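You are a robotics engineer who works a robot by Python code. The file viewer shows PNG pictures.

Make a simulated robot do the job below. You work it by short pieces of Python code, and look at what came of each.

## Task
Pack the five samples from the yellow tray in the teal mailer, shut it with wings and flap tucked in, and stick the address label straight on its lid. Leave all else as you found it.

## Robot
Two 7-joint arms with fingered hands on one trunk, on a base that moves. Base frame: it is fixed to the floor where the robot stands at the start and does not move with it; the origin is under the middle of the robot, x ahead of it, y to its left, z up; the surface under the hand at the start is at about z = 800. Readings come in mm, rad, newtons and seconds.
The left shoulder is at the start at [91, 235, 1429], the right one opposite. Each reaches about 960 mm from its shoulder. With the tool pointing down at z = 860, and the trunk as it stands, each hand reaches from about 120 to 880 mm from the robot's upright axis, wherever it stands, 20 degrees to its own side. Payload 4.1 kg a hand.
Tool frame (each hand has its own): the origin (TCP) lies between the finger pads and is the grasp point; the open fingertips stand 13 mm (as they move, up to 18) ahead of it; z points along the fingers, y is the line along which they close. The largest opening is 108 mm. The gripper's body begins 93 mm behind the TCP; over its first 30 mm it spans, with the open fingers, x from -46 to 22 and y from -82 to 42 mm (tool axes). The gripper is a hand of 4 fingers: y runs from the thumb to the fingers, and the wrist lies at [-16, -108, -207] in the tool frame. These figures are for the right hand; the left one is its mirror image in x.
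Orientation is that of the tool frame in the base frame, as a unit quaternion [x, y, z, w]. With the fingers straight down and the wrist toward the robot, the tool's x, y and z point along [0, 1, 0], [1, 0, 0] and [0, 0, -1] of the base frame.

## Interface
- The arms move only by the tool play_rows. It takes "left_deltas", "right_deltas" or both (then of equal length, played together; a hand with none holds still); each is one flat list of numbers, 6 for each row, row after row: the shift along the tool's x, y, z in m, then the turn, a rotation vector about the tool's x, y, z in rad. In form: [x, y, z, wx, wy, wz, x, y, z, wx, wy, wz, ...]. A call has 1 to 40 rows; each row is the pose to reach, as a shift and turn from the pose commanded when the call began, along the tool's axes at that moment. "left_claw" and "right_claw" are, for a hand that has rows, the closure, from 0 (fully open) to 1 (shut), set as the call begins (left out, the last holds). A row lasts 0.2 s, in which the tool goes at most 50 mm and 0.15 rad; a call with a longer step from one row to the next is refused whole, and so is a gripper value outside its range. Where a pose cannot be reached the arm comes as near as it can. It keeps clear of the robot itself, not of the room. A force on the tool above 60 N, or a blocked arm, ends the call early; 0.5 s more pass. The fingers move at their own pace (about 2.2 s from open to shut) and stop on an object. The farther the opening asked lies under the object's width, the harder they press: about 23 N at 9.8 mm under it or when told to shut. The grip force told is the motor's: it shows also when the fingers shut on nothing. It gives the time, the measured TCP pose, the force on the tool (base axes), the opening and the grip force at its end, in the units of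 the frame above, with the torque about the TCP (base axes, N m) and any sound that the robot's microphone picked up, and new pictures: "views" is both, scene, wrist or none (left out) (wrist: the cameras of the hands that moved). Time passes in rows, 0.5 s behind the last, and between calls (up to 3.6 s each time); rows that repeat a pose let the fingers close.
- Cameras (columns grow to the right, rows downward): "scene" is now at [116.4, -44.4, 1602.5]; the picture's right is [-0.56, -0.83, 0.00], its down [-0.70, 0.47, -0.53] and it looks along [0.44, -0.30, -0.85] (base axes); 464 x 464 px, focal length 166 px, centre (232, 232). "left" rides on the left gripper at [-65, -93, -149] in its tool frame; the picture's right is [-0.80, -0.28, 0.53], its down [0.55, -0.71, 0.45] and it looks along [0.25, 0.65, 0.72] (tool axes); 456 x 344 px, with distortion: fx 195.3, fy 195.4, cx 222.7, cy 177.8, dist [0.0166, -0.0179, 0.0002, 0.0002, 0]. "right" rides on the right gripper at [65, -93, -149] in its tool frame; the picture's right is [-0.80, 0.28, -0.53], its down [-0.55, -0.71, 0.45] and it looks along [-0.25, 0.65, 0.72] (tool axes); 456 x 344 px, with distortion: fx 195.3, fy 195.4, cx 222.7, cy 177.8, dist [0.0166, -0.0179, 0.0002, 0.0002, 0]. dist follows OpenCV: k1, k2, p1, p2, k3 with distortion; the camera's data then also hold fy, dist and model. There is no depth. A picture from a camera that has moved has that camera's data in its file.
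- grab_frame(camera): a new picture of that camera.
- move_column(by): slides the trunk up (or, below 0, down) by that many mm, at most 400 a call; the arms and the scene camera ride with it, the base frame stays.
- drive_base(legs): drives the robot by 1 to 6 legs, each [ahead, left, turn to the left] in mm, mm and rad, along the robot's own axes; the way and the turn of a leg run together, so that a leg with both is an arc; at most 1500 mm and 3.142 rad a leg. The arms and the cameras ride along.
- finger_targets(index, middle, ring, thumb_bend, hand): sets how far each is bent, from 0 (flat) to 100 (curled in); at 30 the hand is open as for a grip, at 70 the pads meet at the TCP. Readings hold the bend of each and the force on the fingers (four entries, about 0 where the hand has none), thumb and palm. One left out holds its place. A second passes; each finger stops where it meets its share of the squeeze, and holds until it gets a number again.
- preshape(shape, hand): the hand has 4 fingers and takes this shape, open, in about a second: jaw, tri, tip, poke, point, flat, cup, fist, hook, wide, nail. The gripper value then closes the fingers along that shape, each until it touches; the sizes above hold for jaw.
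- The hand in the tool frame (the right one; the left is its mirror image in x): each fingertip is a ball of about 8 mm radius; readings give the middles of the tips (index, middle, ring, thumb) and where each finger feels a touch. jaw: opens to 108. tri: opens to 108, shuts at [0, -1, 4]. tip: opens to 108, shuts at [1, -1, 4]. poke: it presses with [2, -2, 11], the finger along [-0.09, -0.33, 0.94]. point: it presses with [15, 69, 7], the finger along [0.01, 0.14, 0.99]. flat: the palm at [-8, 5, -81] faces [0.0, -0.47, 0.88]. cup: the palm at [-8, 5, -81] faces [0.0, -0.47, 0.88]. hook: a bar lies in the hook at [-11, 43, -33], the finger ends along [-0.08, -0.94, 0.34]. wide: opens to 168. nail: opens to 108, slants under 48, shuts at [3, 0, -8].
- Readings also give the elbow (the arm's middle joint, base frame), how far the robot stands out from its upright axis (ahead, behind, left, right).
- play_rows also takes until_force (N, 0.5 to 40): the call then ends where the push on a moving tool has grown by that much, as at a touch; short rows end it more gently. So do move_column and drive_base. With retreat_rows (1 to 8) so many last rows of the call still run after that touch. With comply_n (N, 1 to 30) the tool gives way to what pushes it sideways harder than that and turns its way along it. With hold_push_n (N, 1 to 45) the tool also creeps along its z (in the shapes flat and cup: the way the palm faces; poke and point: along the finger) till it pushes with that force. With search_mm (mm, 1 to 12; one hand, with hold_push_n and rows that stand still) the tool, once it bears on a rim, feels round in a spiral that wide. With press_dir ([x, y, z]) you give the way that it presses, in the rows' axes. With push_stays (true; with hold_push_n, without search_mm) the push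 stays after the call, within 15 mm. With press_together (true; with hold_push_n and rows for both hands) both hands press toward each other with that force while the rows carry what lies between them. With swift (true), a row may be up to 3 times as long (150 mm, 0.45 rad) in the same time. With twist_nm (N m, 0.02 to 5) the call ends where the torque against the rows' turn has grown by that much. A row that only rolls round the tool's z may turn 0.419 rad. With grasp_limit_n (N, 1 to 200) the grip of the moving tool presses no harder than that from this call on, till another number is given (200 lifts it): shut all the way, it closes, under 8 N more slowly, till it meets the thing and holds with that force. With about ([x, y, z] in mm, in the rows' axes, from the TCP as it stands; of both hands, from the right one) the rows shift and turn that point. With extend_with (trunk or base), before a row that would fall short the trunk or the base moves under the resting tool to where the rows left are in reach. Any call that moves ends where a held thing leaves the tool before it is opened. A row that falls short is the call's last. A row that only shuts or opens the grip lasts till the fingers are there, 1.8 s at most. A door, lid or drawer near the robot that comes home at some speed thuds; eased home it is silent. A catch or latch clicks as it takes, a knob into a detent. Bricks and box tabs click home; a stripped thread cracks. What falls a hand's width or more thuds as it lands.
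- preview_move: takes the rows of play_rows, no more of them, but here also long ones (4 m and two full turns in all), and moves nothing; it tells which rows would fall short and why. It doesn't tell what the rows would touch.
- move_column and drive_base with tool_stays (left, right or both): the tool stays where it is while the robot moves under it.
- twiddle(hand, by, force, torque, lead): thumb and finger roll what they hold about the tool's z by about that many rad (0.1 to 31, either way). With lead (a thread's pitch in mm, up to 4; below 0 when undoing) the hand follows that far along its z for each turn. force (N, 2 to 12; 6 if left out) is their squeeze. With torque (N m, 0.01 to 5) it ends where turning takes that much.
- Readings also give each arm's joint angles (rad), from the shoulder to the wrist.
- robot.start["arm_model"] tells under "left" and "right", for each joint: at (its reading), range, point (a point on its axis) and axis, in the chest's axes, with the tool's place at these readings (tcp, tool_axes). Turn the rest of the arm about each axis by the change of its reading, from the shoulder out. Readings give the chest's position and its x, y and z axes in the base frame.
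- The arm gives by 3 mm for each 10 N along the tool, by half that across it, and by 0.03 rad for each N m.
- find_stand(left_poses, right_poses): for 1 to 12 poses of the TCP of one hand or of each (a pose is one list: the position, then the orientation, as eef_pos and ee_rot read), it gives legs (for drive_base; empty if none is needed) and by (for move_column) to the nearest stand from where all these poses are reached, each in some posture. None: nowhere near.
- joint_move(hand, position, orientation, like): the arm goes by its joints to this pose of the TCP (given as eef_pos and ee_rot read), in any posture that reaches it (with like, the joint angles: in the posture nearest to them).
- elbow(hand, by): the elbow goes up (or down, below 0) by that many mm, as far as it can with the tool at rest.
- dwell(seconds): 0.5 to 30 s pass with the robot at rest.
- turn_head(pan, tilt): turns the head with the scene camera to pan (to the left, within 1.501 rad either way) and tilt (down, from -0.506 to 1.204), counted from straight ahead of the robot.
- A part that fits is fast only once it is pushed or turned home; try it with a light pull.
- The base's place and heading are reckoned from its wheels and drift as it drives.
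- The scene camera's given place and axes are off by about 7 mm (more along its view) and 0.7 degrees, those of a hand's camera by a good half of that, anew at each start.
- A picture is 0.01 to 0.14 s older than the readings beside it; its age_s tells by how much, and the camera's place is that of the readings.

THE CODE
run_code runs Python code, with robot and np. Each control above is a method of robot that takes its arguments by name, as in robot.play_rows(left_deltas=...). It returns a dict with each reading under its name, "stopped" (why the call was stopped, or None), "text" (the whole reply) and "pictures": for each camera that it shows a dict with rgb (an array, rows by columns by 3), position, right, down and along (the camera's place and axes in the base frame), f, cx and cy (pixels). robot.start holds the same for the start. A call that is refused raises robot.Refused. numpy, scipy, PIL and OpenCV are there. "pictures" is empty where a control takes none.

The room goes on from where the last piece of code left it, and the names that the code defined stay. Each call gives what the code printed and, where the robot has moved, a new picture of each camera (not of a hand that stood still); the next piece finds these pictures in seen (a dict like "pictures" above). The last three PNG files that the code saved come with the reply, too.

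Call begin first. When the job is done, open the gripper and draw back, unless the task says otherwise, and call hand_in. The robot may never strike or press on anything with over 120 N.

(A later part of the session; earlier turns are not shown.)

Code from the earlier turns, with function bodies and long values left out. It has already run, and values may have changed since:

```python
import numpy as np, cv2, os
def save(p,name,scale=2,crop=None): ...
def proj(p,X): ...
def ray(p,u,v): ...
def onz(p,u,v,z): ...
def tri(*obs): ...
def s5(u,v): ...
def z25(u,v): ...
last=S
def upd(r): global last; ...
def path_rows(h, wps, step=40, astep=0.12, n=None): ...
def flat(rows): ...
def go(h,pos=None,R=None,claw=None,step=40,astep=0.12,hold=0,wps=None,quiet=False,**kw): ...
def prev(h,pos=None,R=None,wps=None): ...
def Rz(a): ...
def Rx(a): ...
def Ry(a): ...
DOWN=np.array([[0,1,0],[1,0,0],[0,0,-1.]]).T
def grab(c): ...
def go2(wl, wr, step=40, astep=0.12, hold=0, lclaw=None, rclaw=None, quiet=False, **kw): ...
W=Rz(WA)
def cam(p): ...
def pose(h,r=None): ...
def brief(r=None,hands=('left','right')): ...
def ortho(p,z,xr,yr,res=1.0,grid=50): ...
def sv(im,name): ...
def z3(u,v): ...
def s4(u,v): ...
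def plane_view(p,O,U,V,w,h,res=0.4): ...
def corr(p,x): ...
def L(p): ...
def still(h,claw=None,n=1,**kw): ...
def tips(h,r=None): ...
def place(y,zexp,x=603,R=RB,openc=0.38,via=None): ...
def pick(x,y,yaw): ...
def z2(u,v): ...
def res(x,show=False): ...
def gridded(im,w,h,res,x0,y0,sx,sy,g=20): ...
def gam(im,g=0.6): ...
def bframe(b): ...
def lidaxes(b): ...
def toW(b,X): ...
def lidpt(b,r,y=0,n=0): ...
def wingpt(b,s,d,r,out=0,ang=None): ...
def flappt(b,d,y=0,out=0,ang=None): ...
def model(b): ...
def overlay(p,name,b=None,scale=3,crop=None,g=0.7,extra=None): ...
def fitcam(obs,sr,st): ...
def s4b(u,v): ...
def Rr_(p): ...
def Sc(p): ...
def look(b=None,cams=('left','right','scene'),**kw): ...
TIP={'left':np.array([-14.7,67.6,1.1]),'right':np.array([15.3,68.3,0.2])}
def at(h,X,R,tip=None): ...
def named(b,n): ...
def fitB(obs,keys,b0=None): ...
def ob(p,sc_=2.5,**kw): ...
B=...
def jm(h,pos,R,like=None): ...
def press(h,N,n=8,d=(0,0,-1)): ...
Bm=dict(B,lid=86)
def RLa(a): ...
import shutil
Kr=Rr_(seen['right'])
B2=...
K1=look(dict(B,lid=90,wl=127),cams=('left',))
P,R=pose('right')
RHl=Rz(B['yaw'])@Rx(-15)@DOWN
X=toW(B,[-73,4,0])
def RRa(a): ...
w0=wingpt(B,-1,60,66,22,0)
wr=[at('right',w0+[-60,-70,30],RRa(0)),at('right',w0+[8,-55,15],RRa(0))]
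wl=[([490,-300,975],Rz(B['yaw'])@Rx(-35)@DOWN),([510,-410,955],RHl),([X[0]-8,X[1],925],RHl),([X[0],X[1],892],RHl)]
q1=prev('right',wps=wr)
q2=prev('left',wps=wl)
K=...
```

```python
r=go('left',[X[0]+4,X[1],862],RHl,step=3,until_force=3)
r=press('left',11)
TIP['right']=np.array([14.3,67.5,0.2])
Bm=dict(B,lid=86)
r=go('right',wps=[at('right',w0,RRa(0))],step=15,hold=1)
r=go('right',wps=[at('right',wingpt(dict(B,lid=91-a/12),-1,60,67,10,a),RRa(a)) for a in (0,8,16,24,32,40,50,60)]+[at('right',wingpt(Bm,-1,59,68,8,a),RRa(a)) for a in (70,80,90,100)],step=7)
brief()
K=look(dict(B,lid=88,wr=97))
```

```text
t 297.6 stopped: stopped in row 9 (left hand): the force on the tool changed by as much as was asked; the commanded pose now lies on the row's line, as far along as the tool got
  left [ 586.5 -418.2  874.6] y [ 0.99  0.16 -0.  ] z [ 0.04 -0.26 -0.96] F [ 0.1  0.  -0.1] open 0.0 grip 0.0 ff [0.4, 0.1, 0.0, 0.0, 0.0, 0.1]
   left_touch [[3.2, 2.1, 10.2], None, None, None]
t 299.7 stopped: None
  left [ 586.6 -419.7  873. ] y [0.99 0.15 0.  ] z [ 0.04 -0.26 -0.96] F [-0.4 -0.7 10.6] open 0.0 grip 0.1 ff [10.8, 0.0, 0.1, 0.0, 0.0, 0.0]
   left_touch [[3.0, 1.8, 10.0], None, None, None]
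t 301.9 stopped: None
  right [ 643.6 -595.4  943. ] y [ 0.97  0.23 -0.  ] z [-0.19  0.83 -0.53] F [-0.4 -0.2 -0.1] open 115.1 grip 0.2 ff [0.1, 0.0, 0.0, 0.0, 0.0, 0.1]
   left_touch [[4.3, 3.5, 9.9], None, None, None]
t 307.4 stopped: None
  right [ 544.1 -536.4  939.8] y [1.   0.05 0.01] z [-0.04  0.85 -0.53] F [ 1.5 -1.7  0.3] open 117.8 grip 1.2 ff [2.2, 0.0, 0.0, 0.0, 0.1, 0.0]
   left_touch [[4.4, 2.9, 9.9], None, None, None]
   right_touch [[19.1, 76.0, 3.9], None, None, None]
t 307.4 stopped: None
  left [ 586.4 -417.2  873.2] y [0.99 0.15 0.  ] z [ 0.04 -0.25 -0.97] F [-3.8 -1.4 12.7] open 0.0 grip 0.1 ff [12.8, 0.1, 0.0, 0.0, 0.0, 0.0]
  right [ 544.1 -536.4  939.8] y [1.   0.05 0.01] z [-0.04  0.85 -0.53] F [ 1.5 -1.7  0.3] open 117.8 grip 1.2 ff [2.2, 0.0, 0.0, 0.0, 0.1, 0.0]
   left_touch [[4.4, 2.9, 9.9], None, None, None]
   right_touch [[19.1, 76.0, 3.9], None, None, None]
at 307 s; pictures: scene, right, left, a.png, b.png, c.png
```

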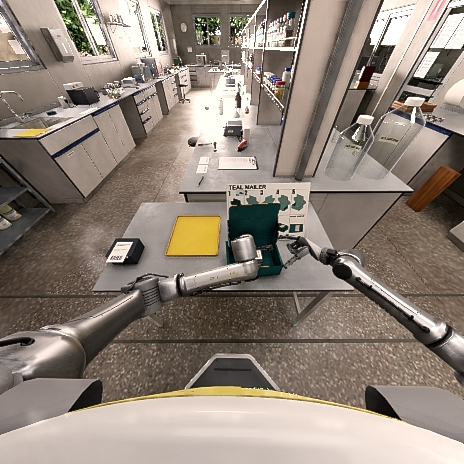

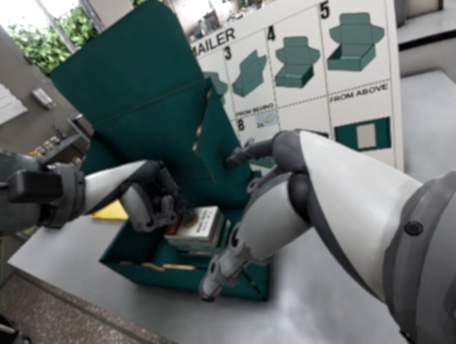

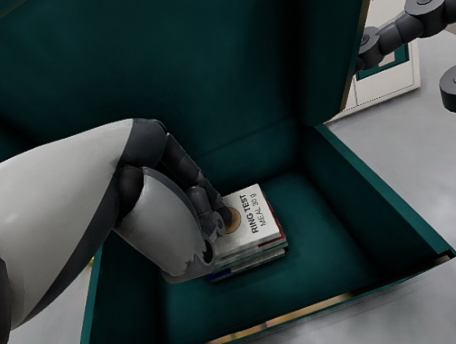

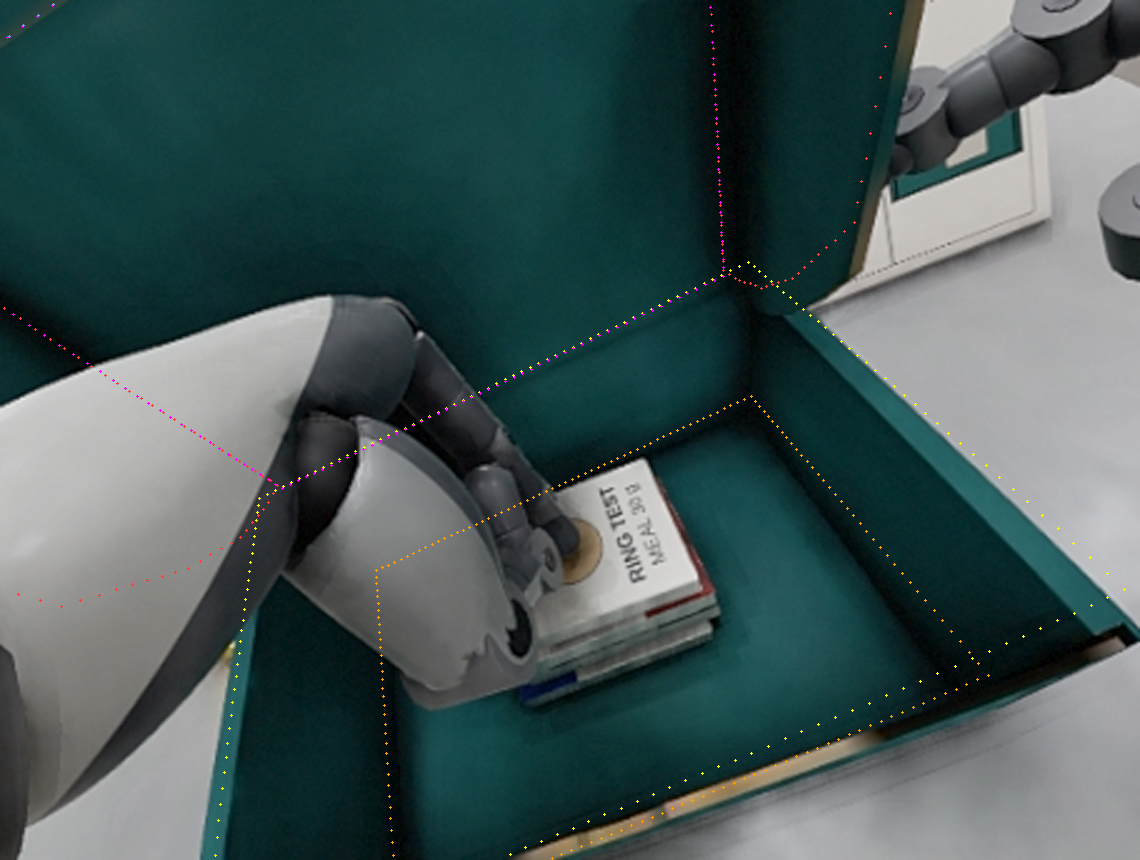

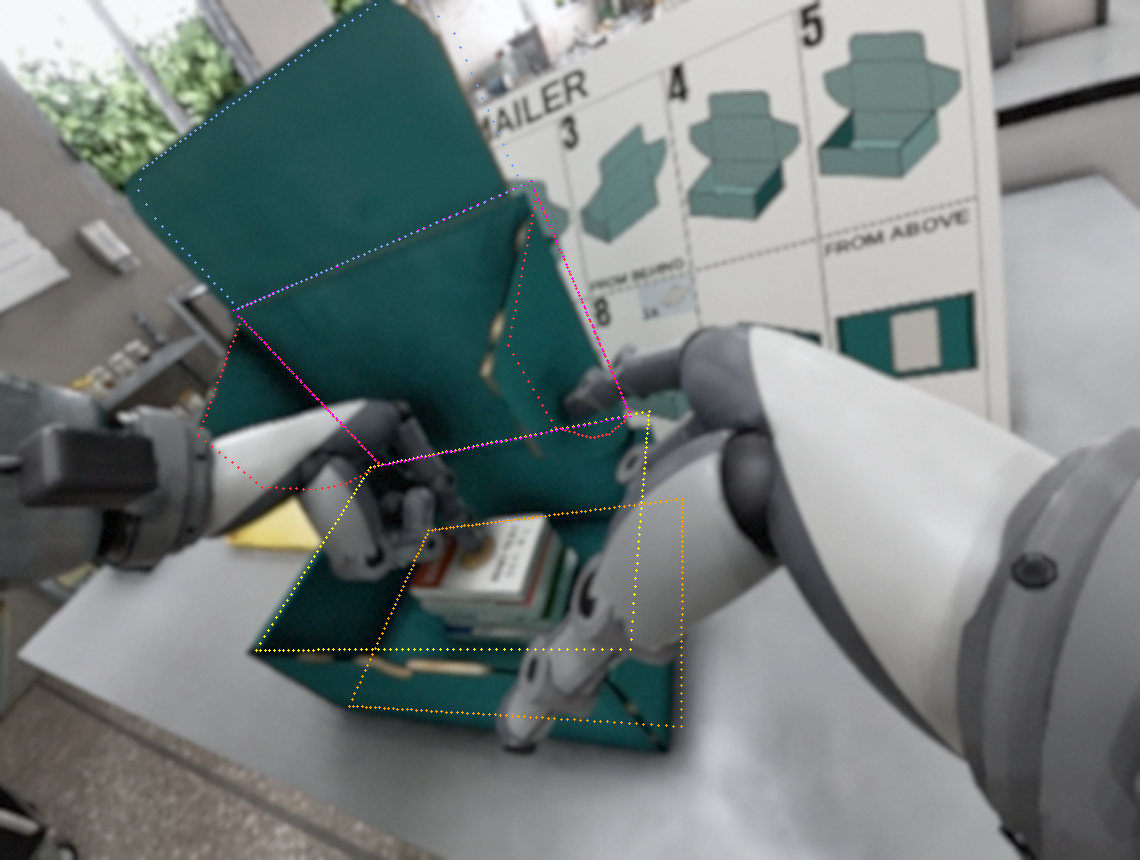

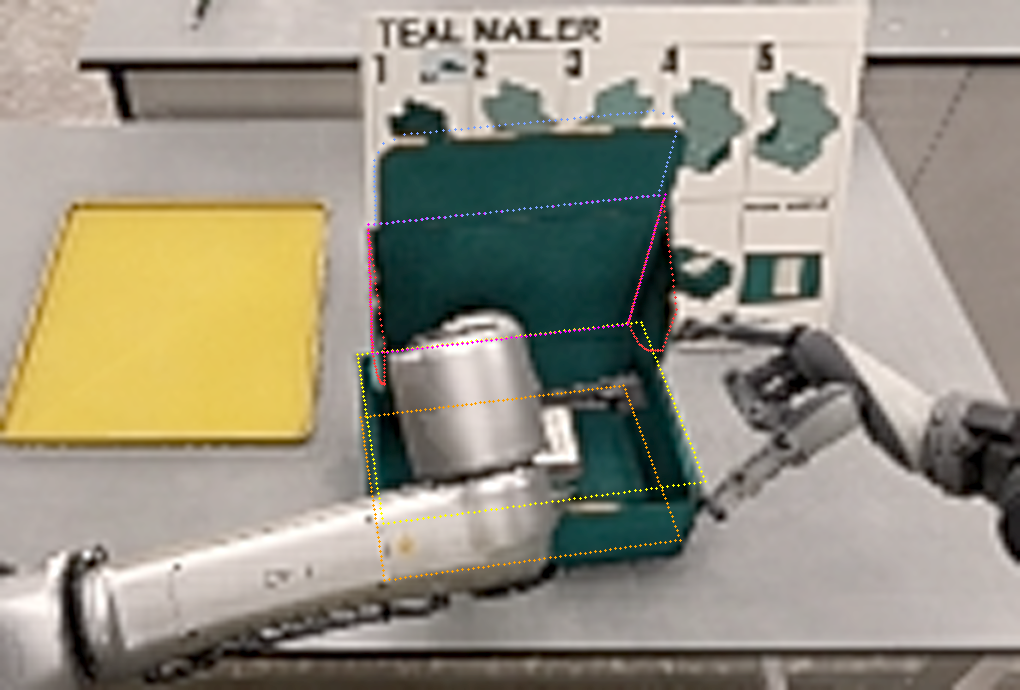

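```python
B3=fitB(ob(K['right'],FLt=(247,652),FRb=(668,752),wrT=(488,376),wrB=(541,457),lidR=(527,192),lidL=(234,311),FRt=(612,680))+ob(K['left'],FRt=(1140,632),wrB=(858,272)),['x','y','yaw','lid','wr'],dict(B,lid=88,wr=97))
overlay(K['right'],'c.png',B3,2.5)
B.update(x=B3['x'],y=B3['y'],yaw=B3['yaw'])
Bm=dict(B,lid=86)
print(tips('right')[0],[wingpt(Bm,-1,59,68,8,a) for a in (100,110)])
r=go('right',wps=[at('right',wingpt(Bm,-1,59,68,8,a),RRa(a)) for a in (108,114,120,125)],step=7,hold=3)
brief()
K=look(dict(B,lid=90,wr=124),cams=('left','right'))
```

```text
{'x': 654.4, 'y': -413.0, 'yaw': 5.8, 'lid': 85.7, 'wl': 90, 'wr': 100.0, 'fl': 0} max res 5.1
[ 613.157 -526.887  952.83 ] [array([ 601.248, -523.54 ,  951.684]), array([ 601.51 , -513.165,  951.776])]
t 310.1 stopped: None
  right [ 539.5 -498.   938.8] y [ 0.99 -0.12 -0.  ] z [ 0.1   0.84 -0.53] F [ 0.3 -2.4  1.1] open 116.7 grip 1.1 ff [1.8, 0.0, 0.0, 0.0, 0.0, 0.0]
   left_touch [[0.7, -8.9, 7.2], None, None, None]
   right_touch [[20.4, 74.9, 5.1], None, None, None]
t 310.1 stopped: None
  left [ 587.5 -418.2  869.1] y [0.99 0.15 0.  ] z [ 0.04 -0.25 -0.97] F [1.  0.7 8. ] open 0.0 grip 0.0 ff [7.9, 0.0, 0.0, 0.0, 0.0, 0.0]
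  right [ 539.5 -498.   938.8] y [ 0.99 -0.12 -0.  ] z [ 0.1   0.84 -0.53] F [ 0.3 -2.4  1.1] open 116.7 grip 1.1 ff [1.8, 0.0, 0.0, 0.0, 0.0, 0.0]
   left_touch [[0.7, -8.9, 7.2], None, None, None]
   right_touch [[20.4, 74.9, 5.1], None, None, None]
at 310 s; pictures: scene, right, left, c.png, a.png, b.png
```

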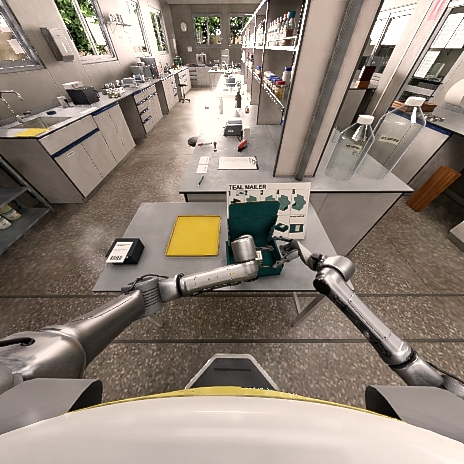

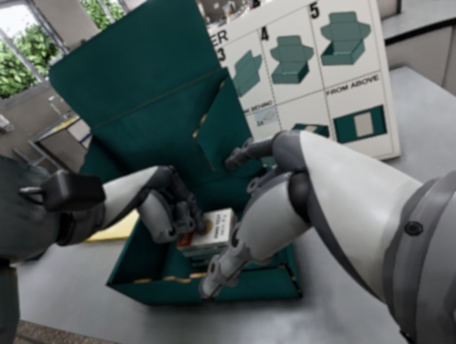

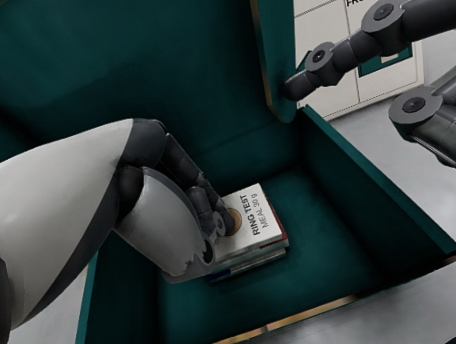

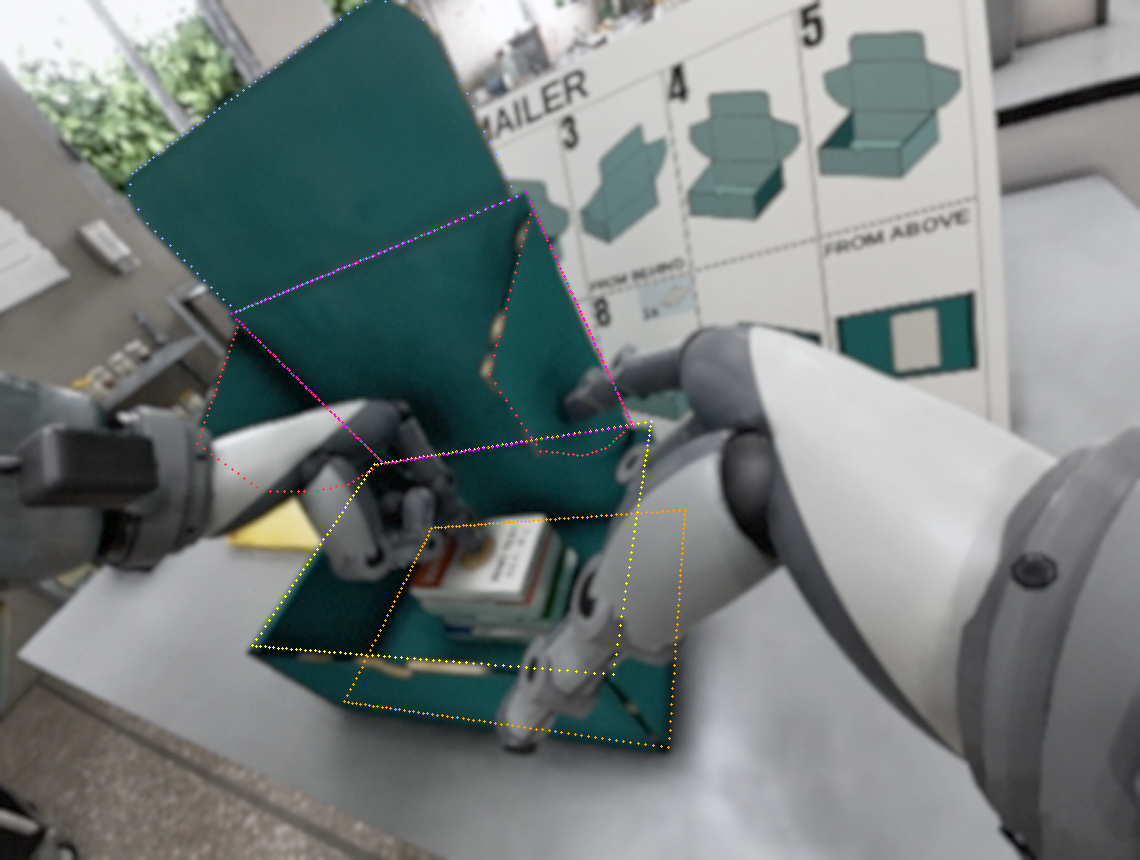

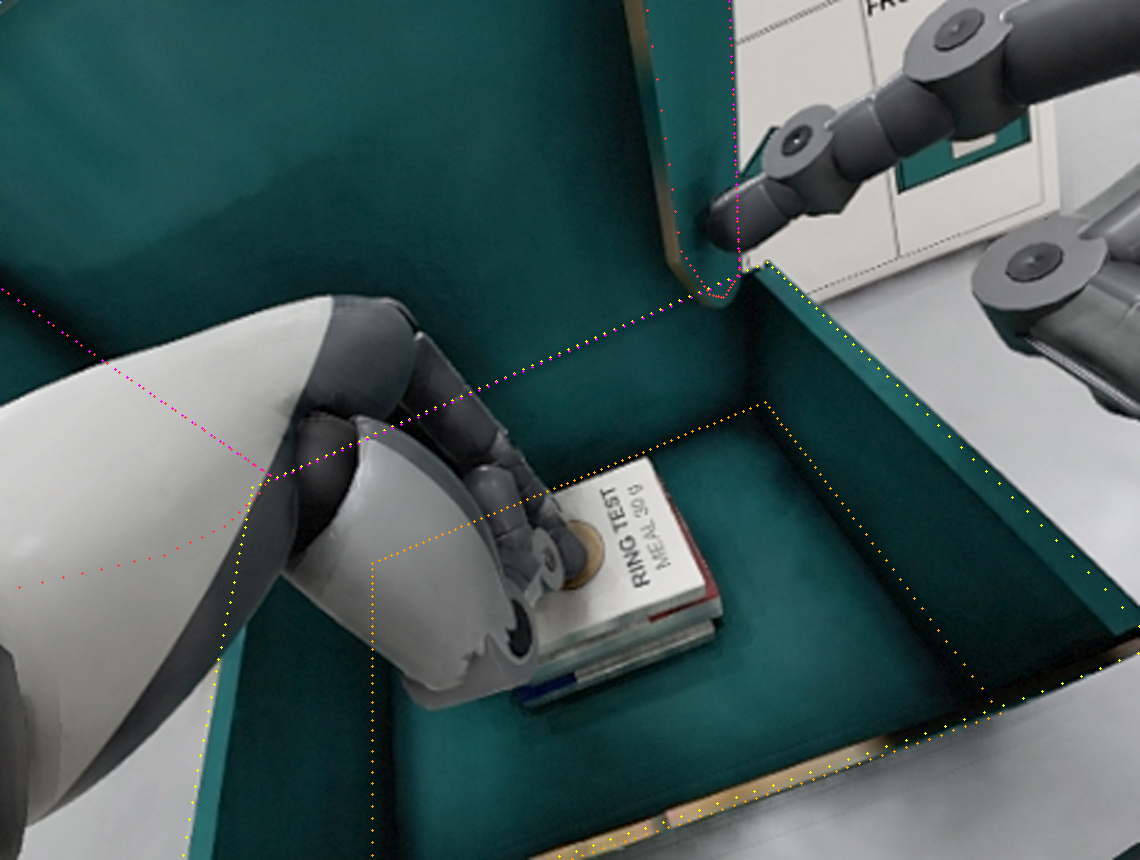

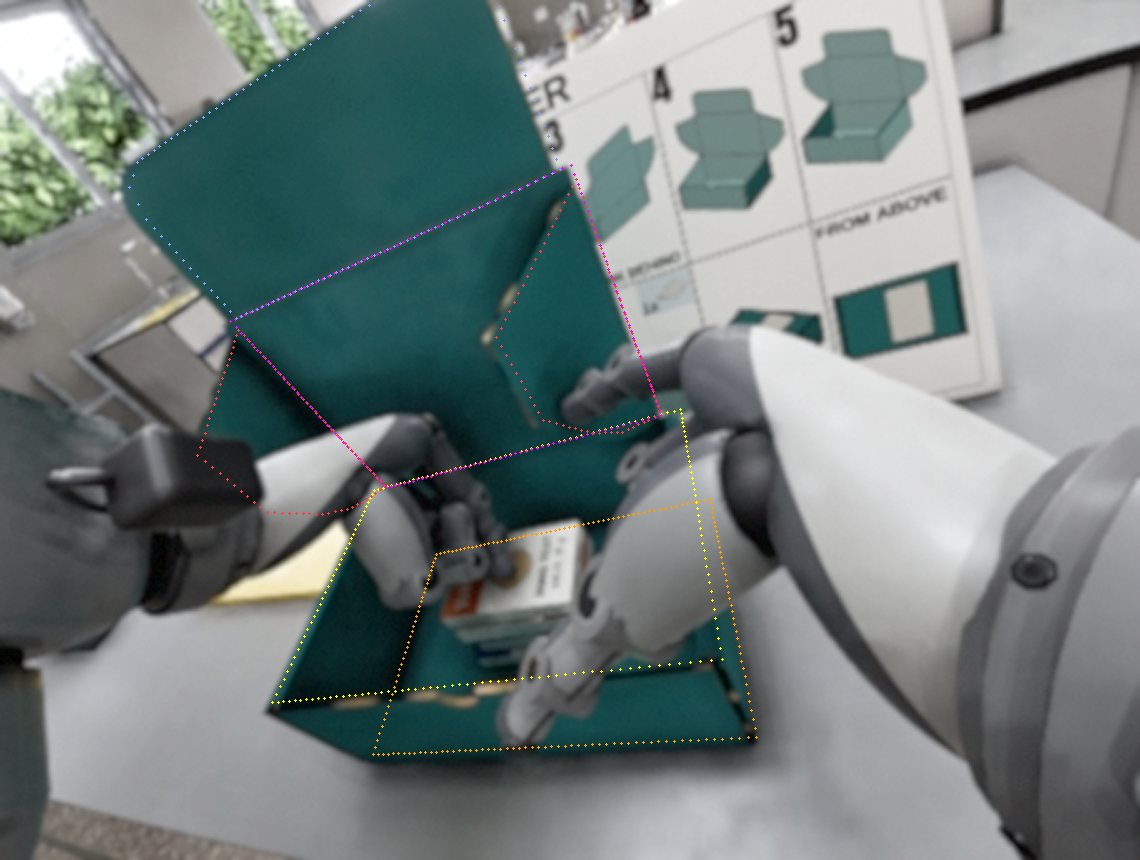

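```python
r=go('right',wps=[at('right',wingpt(Bm,-1,58,68,10,a),RRa(a)) for a in (115,100,85,70)]+[at('right',wingpt(Bm,-1,60,66,10,60)+[-10,-40,15],RRa(60))],step=9,hold=2)
P,R=pose('left')
r=go('left',wps=[(P+[0,0,25],R),(P+[-20,0,75],R),([470,-370,1020],Rz(-5)@Rx(-15)@DOWN)],step=20,hold=2)
K=look(dict(B,lid=90,wr=90))
```

```text
t 314.6 stopped: None
  right [ 542.7 -619.3  954.2] y [0.98 0.17 0.  ] z [-0.15  0.84 -0.53] F [0.4 0.1 0. ] open 115.4 grip 0.0 ff [0.1, 0.0, 0.0, 0.1, 0.0, 0.1]
   left_touch [[4.7, 6.0, 11.3], None, None, None]
t 317.6 stopped: None
  left [ 470.6 -367.8 1016.7] y [ 1.   -0.08 -0.  ] z [-0.02 -0.26 -0.97] F [-0.5 -0.2  0. ] open 0.0 grip 0.1 ff [0.0, 0.0, 0.1, 0.0, 0.0, 0.0]
at 318 s; pictures: scene, right, left, a.png, b.png, c.png
```

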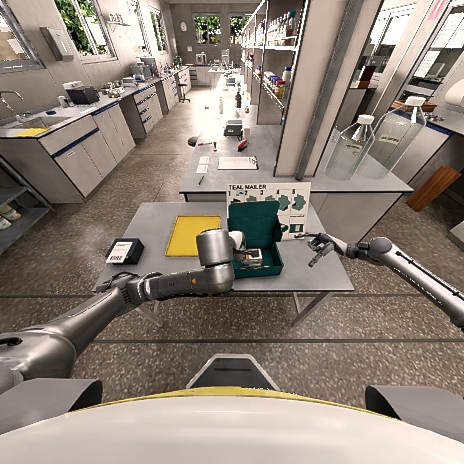

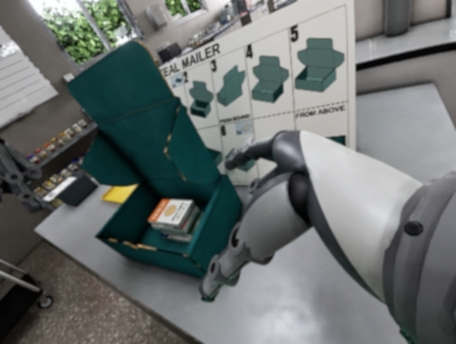

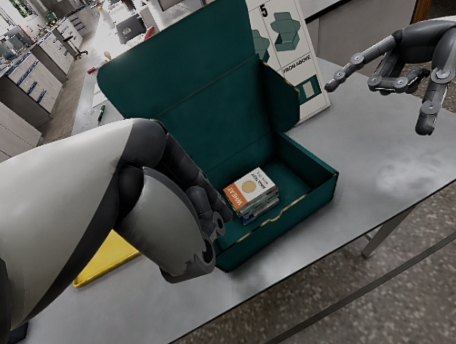

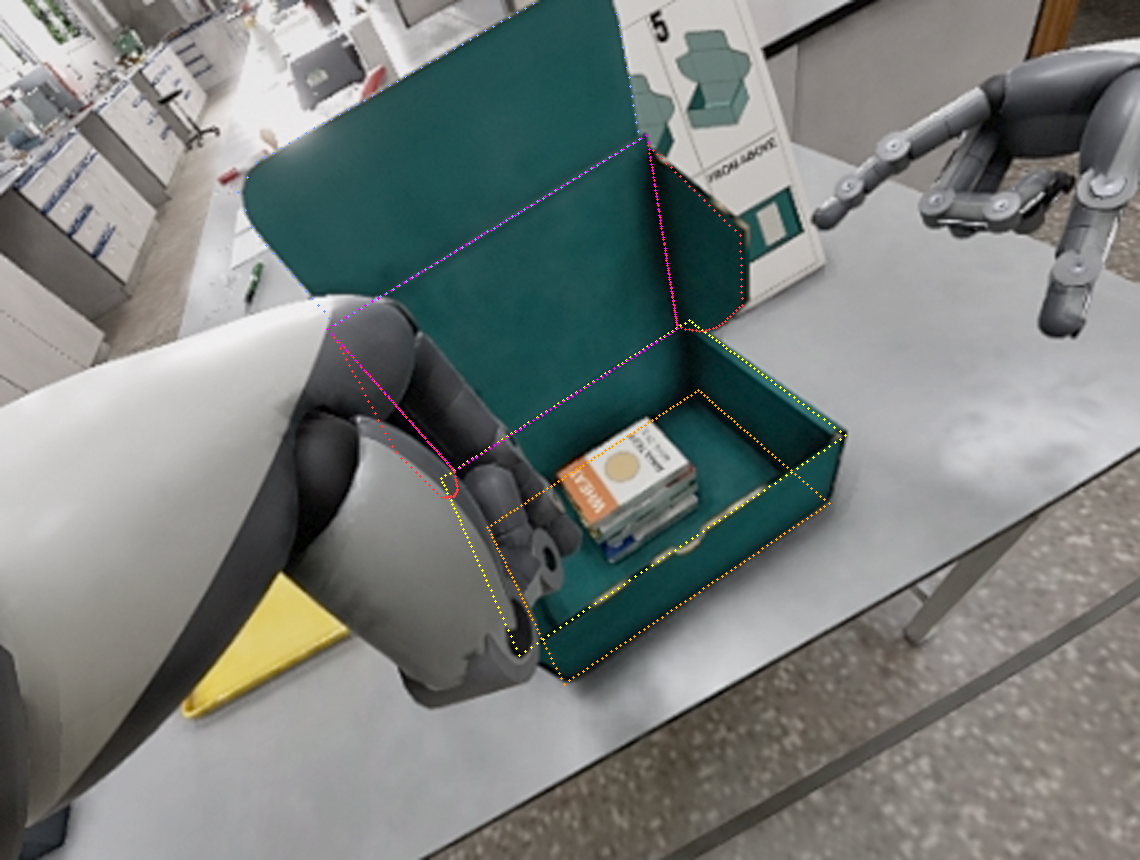

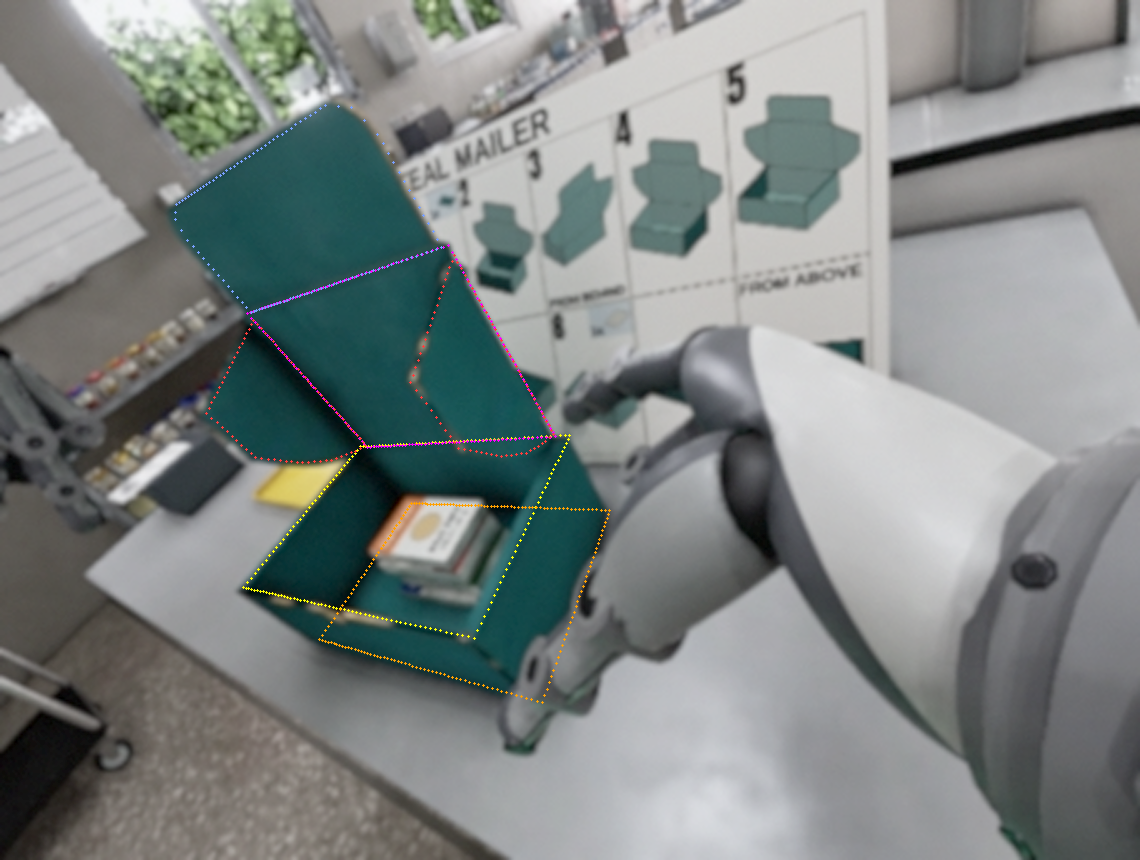

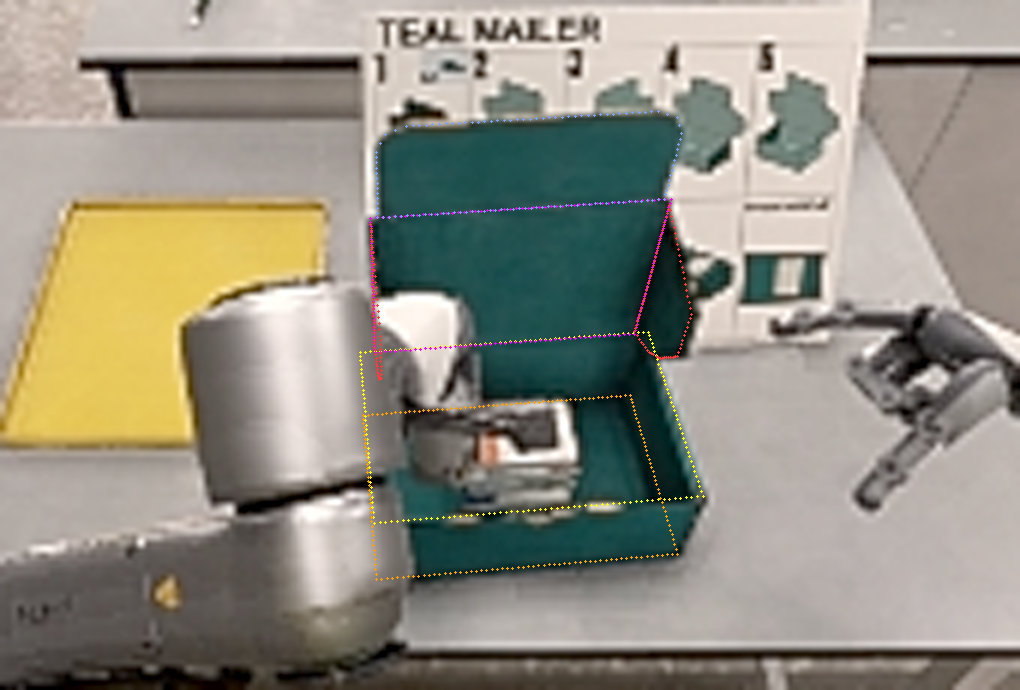

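```python
B=fitB(ob(K['left'],FLb=(566,682),FRt=(847,434),FRb=(831,504),wrT=(746,228),lidR=(645,136),fL=(246,177))+ob(K['right'],FLt=(241,590),wrT=(413,381),wrB=(459,446),wlT=(207,412),wlB=(256,459),lidR=(447,245),lidL=(250,313)),['x','y','yaw','lid','wr','wl'],dict(B,lid=90,wr=89))
r=go2([([480,-220,1030],Rz(-10)@Rx(-35)@DOWN),([660,-130,1010],Rz(-22)@Rx(-58)@DOWN)],[([520,-640,1060],Rz(8)@Rx(40)@DOWN),([560,-560,1170],Rz(6)@Ry(-20)@Rx(10)@DOWN)],step=30)
r=upd(robot.preshape(shape='tri',hand='right'))
def Rp(psi,lean=0): return Rz(B['yaw'])@Ry(-psi)@Rx(lean)@DOWN
PIN=np.array([0,0,4.])
def fpath(ths,lid=None):
    out=[]
    for t in ths:
        b=dict(B,lid=(B['lid']-min(t,30)/10 if lid is None else lid))
        out.append(at('right',flappt(b,66,0,0,t),Rp(20+t*0.6),PIN))
    return out
g0=fpath([0])[0]
wps=[(g0[0]+[-15,0,55],g0[1]),g0]+fpath(range(12,112,12))
q=prev('right',wps=wps)
print(last['right_joint angles'])
```

```text
{'x': 653.2, 'y': -414.4, 'yaw': 5.8, 'lid': 90.7, 'wl': 91.2, 'wr': 88.5, 'fl': 0} max res 5.0
t 322.0 stopped: None
  left [ 663.2 -131.2 1006.9] y [ 0.93 -0.38 -0.01] z [-0.32 -0.78 -0.53] F [-0.5  0.1 -0.7] open 0.0 grip 0.0 ff [0.1, 0.0, 0.0, 0.0, 0.0, 0.0]
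  right [ 561.  -560.3 1170.3] y [0.93 0.1  0.34] z [ 0.31  0.21 -0.92] F [-0.4  1.2 -0.3] open 115.4 grip 0.1 ff [0.0, 0.0, 0.1, 0.0, 0.1, 0.0]
every row is in reach
right fingertips at the last pose, as now bent (base frame): [[378.0, -610.0, 1076.0], [372.0, -628.0, 1069.0], [300.0, -624.0, 1013.0], [360.0, -623.0, 955.0]]
[0.429, 0.641, -0.164, 2.519, 0.529, -1.656, 0.757]
at 323 s; pictures: scene, right, left
```

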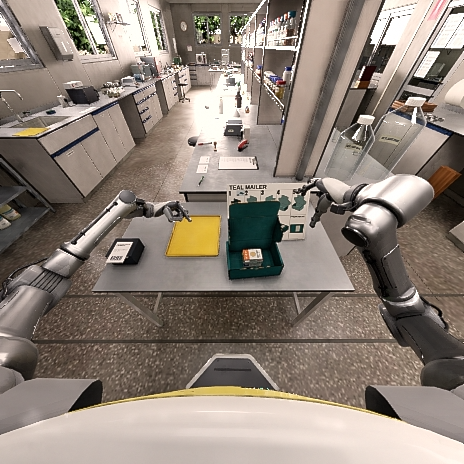

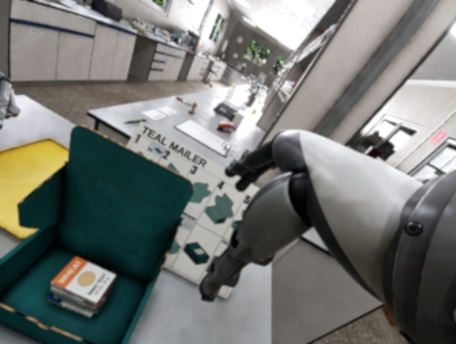

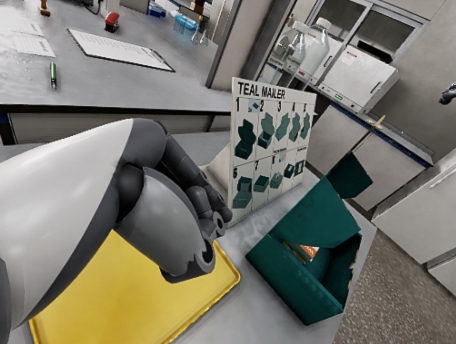

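```python
r=go('right',wps=[(g0[0]+[-15,0,55],g0[1])],claw=0.55,step=25,hold=2)
r=go('right',g0[0],g0[1],step=8,hold=2)
print(tips('right'),flappt(B,66),W.T@np.array(r['right_elbow']),r['right_joint angles'])
K=look(cams=('left','right'),extra=tips('right'))
```

```text
t 325.7 stopped: None
  right [ 638.3 -413.9 1163.2] y [0.93 0.1  0.34] z [ 0.34  0.03 -0.94] F [ 0.4 -0.4 -1. ] open 46.9 grip 0.1 ff [0.0, 0.0, 0.0, 0.0, 0.1, 0.0]
t 327.8 stopped: None
  right [ 655.2 -413.6 1107.9] y [0.94 0.09 0.34] z [ 0.34  0.03 -0.94] F [0.1 0.4 0.7] open 46.9 grip 0.1 ff [0.0, 0.1, 0.1, 0.1, 0.1, 0.0]
[[ 685.893 -402.249 1115.368]
 [ 687.596 -419.263 1114.948]
 [ 631.182 -442.85  1161.132]
 [ 627.072 -418.855 1094.203]] [ 655.917 -414.08  1103.982] [ 344.561 -671.594 1052.9  ] [0.677, 0.403, -0.681, 2.105, 0.038, -1.613, 0.878]
at 328 s; pictures: scene, right, a.png, b.png
```

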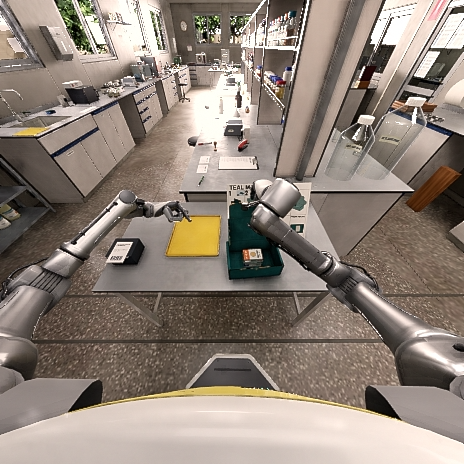

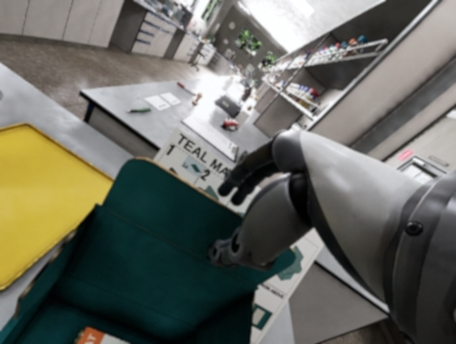

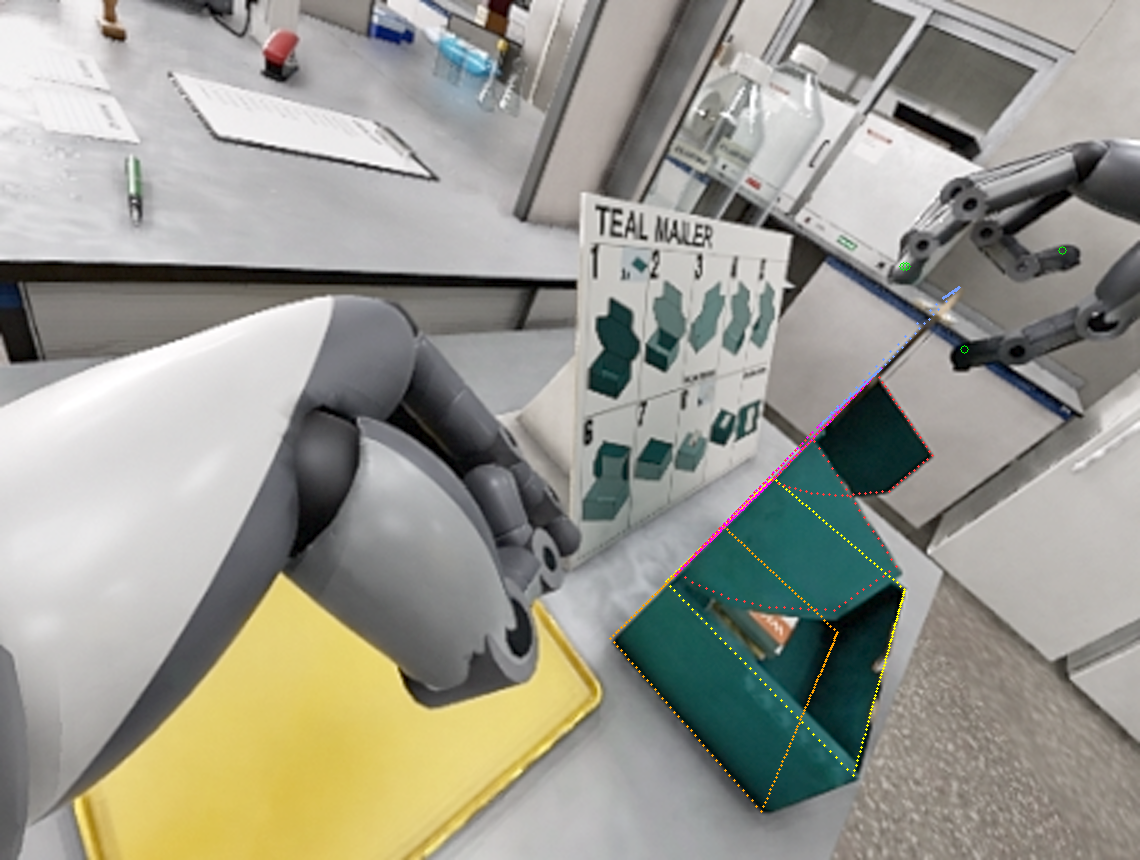

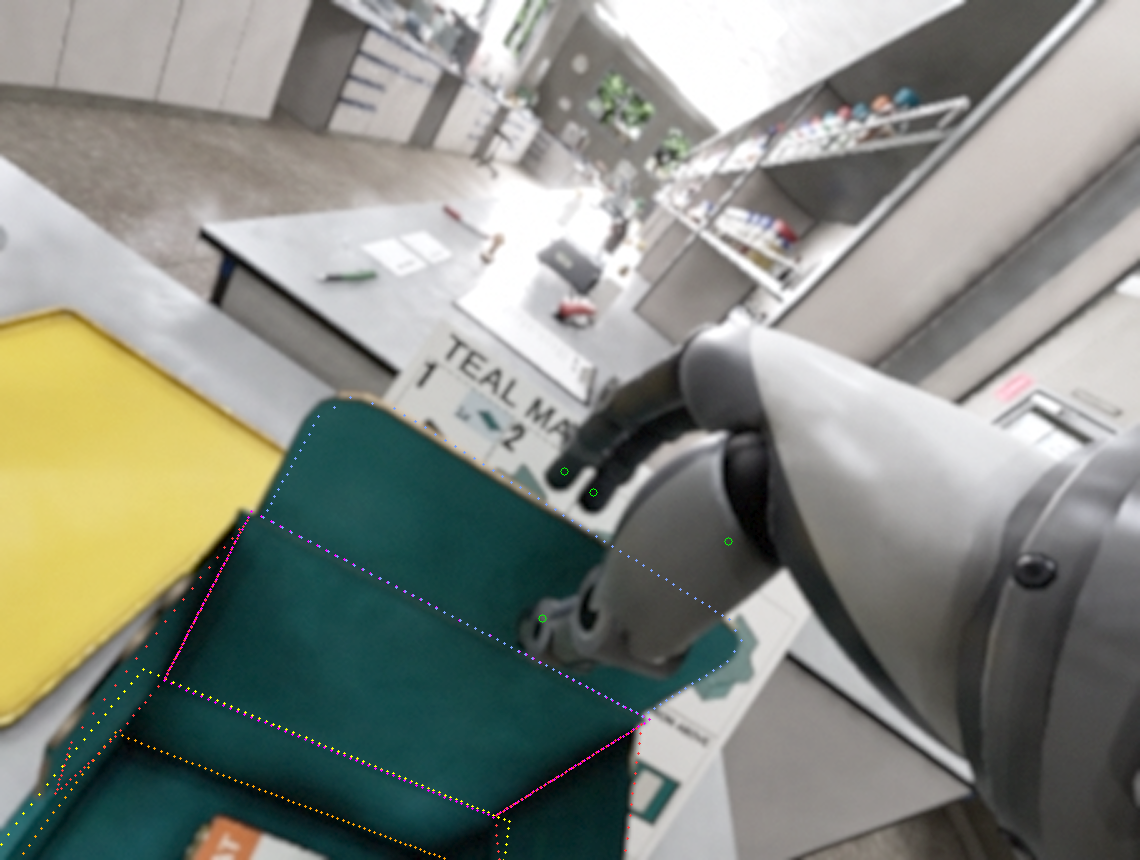

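```python
DP=62
def fpath(ths):
    return [at('right',flappt(dict(B,lid=90-min(t,30)/10),DP,0,0,t),Rp(20+t*0.6),PIN) for t in ths]
g0=fpath([0])[0]
r=go('right',g0[0],g0[1],step=5)
r=still('right',1.0,6,grasp_limit_n=16); brief(r,('right',)); print(r['right_fingertips'])
r=go('right',wps=fpath([5,10,15,20,25,30,35,40]),step=5,hold=1,until_force=20)
print(r['right_fingertips'])
K=look(dict(B,lid=87,fl=40),cams=('left',),extra=tips('right'))
```

```text
t 328.5 stopped: None
  right [ 652.1 -414.7 1104.2] y [0.93 0.1  0.34] z [ 0.34  0.04 -0.94] F [ 0.2 -0.7  1.1] open 46.9 grip 0.1 ff [0.0, 0.0, 0.1, 0.0, 0.1, 0.0]
t 332.0 stopped: None
  right [ 653.2 -414.1 1103.1] y [0.94 0.1  0.34] z [ 0.34  0.03 -0.94] F [0.1 0.1 0. ] open 0.7 grip 16.4 ff [5.5, 8.8, 0.0, 0.1, 14.5, 0.1]
   right_touch [[9.1, 0.3, 2.1], [-13.0, -0.1, 2.9], None, [0.7, -3.8, 4.7]]
[[9.4, 4.3, 3.1], [-12.8, 5.1, 3.8], [-27.6, -4.0, -70.1], [0.7, -8.6, 3.3]]
t 335.9 stopped: None
  right [ 595.7 -419.  1089.5] y [0.71 0.08 0.7 ] z [ 0.7   0.07 -0.71] F [-2.8  1.5 10.6] open 3.4 grip 15.8 ff [7.7, 10.4, 0.0, 0.0, 15.9, 0.0]
   right_touch [[8.6, 2.2, 1.7], [-14.4, -2.9, 1.3], None, [0.1, -2.7, 4.4]]
[[8.1, 7.8, 3.2], [-14.1, 3.7, 2.5], [-27.6, -4.0, -70.1], [1.2, -7.5, 1.5]]
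at 336 s; pictures: scene, right, a.png
```

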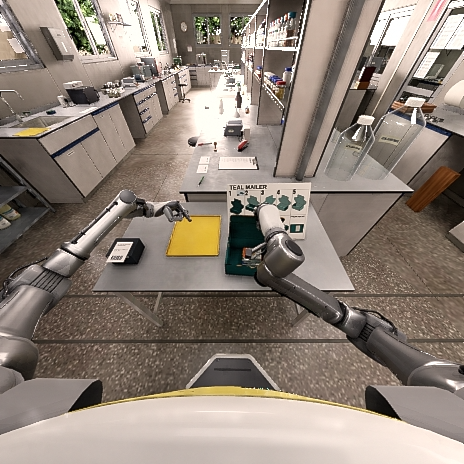

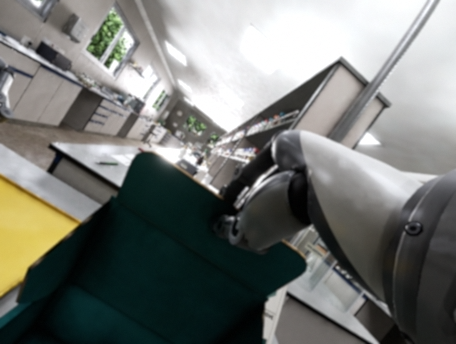

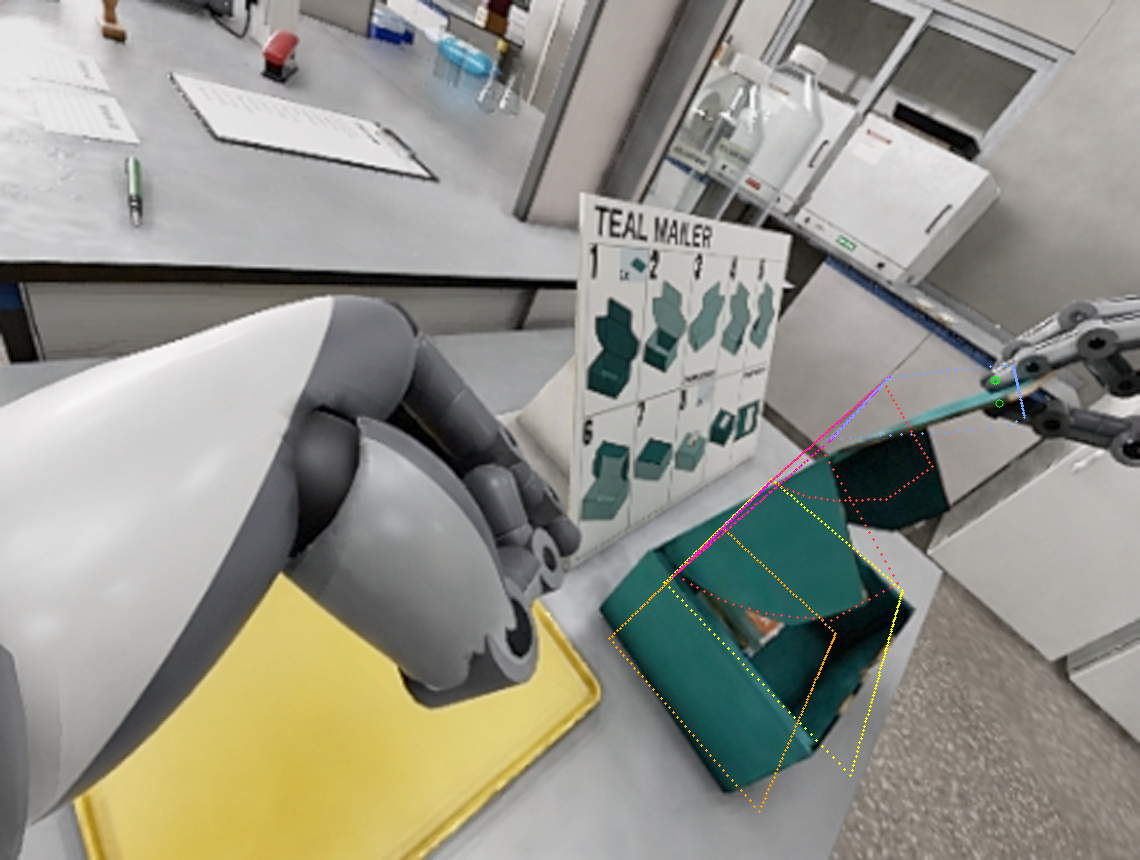

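```python
K.update(look(B,cams=('right','scene')))
Bq=fitB(ob(K['left'],BLb=(601,608),FLb=(727,792),FLt=(810,757),FRt=(915,609),wlT=(864,601),lidL=(829,455),wrT=(950,510),BLt=(651,549)),['x','y','yaw','lid'],dict(B,lid=75,fl=10))
overlay(K['left'],'a.png',Bq,2.5); overlay(K['right'],'b.png',Bq,2.5)
u,v=proj(K['scene'],[600,-415,930])[0].astype(int); overlay(K['scene'],'c.png',Bq,6,(u-85,v-60,u+85,v+55))
pin=tips('right')[[0,1,3,3]].mean(0); O,Rq=bframe(Bq); print(Rq.T@(pin-O))
```

```text
{'x': 657.4, 'y': -425.7, 'yaw': -3.9, 'lid': 75.7, 'wl': 91.2, 'wr': 88.5, 'fl': 10} max res 3.6
[-60.971   1.706 199.338]
at 336 s; pictures: a.png, b.png, c.png
```

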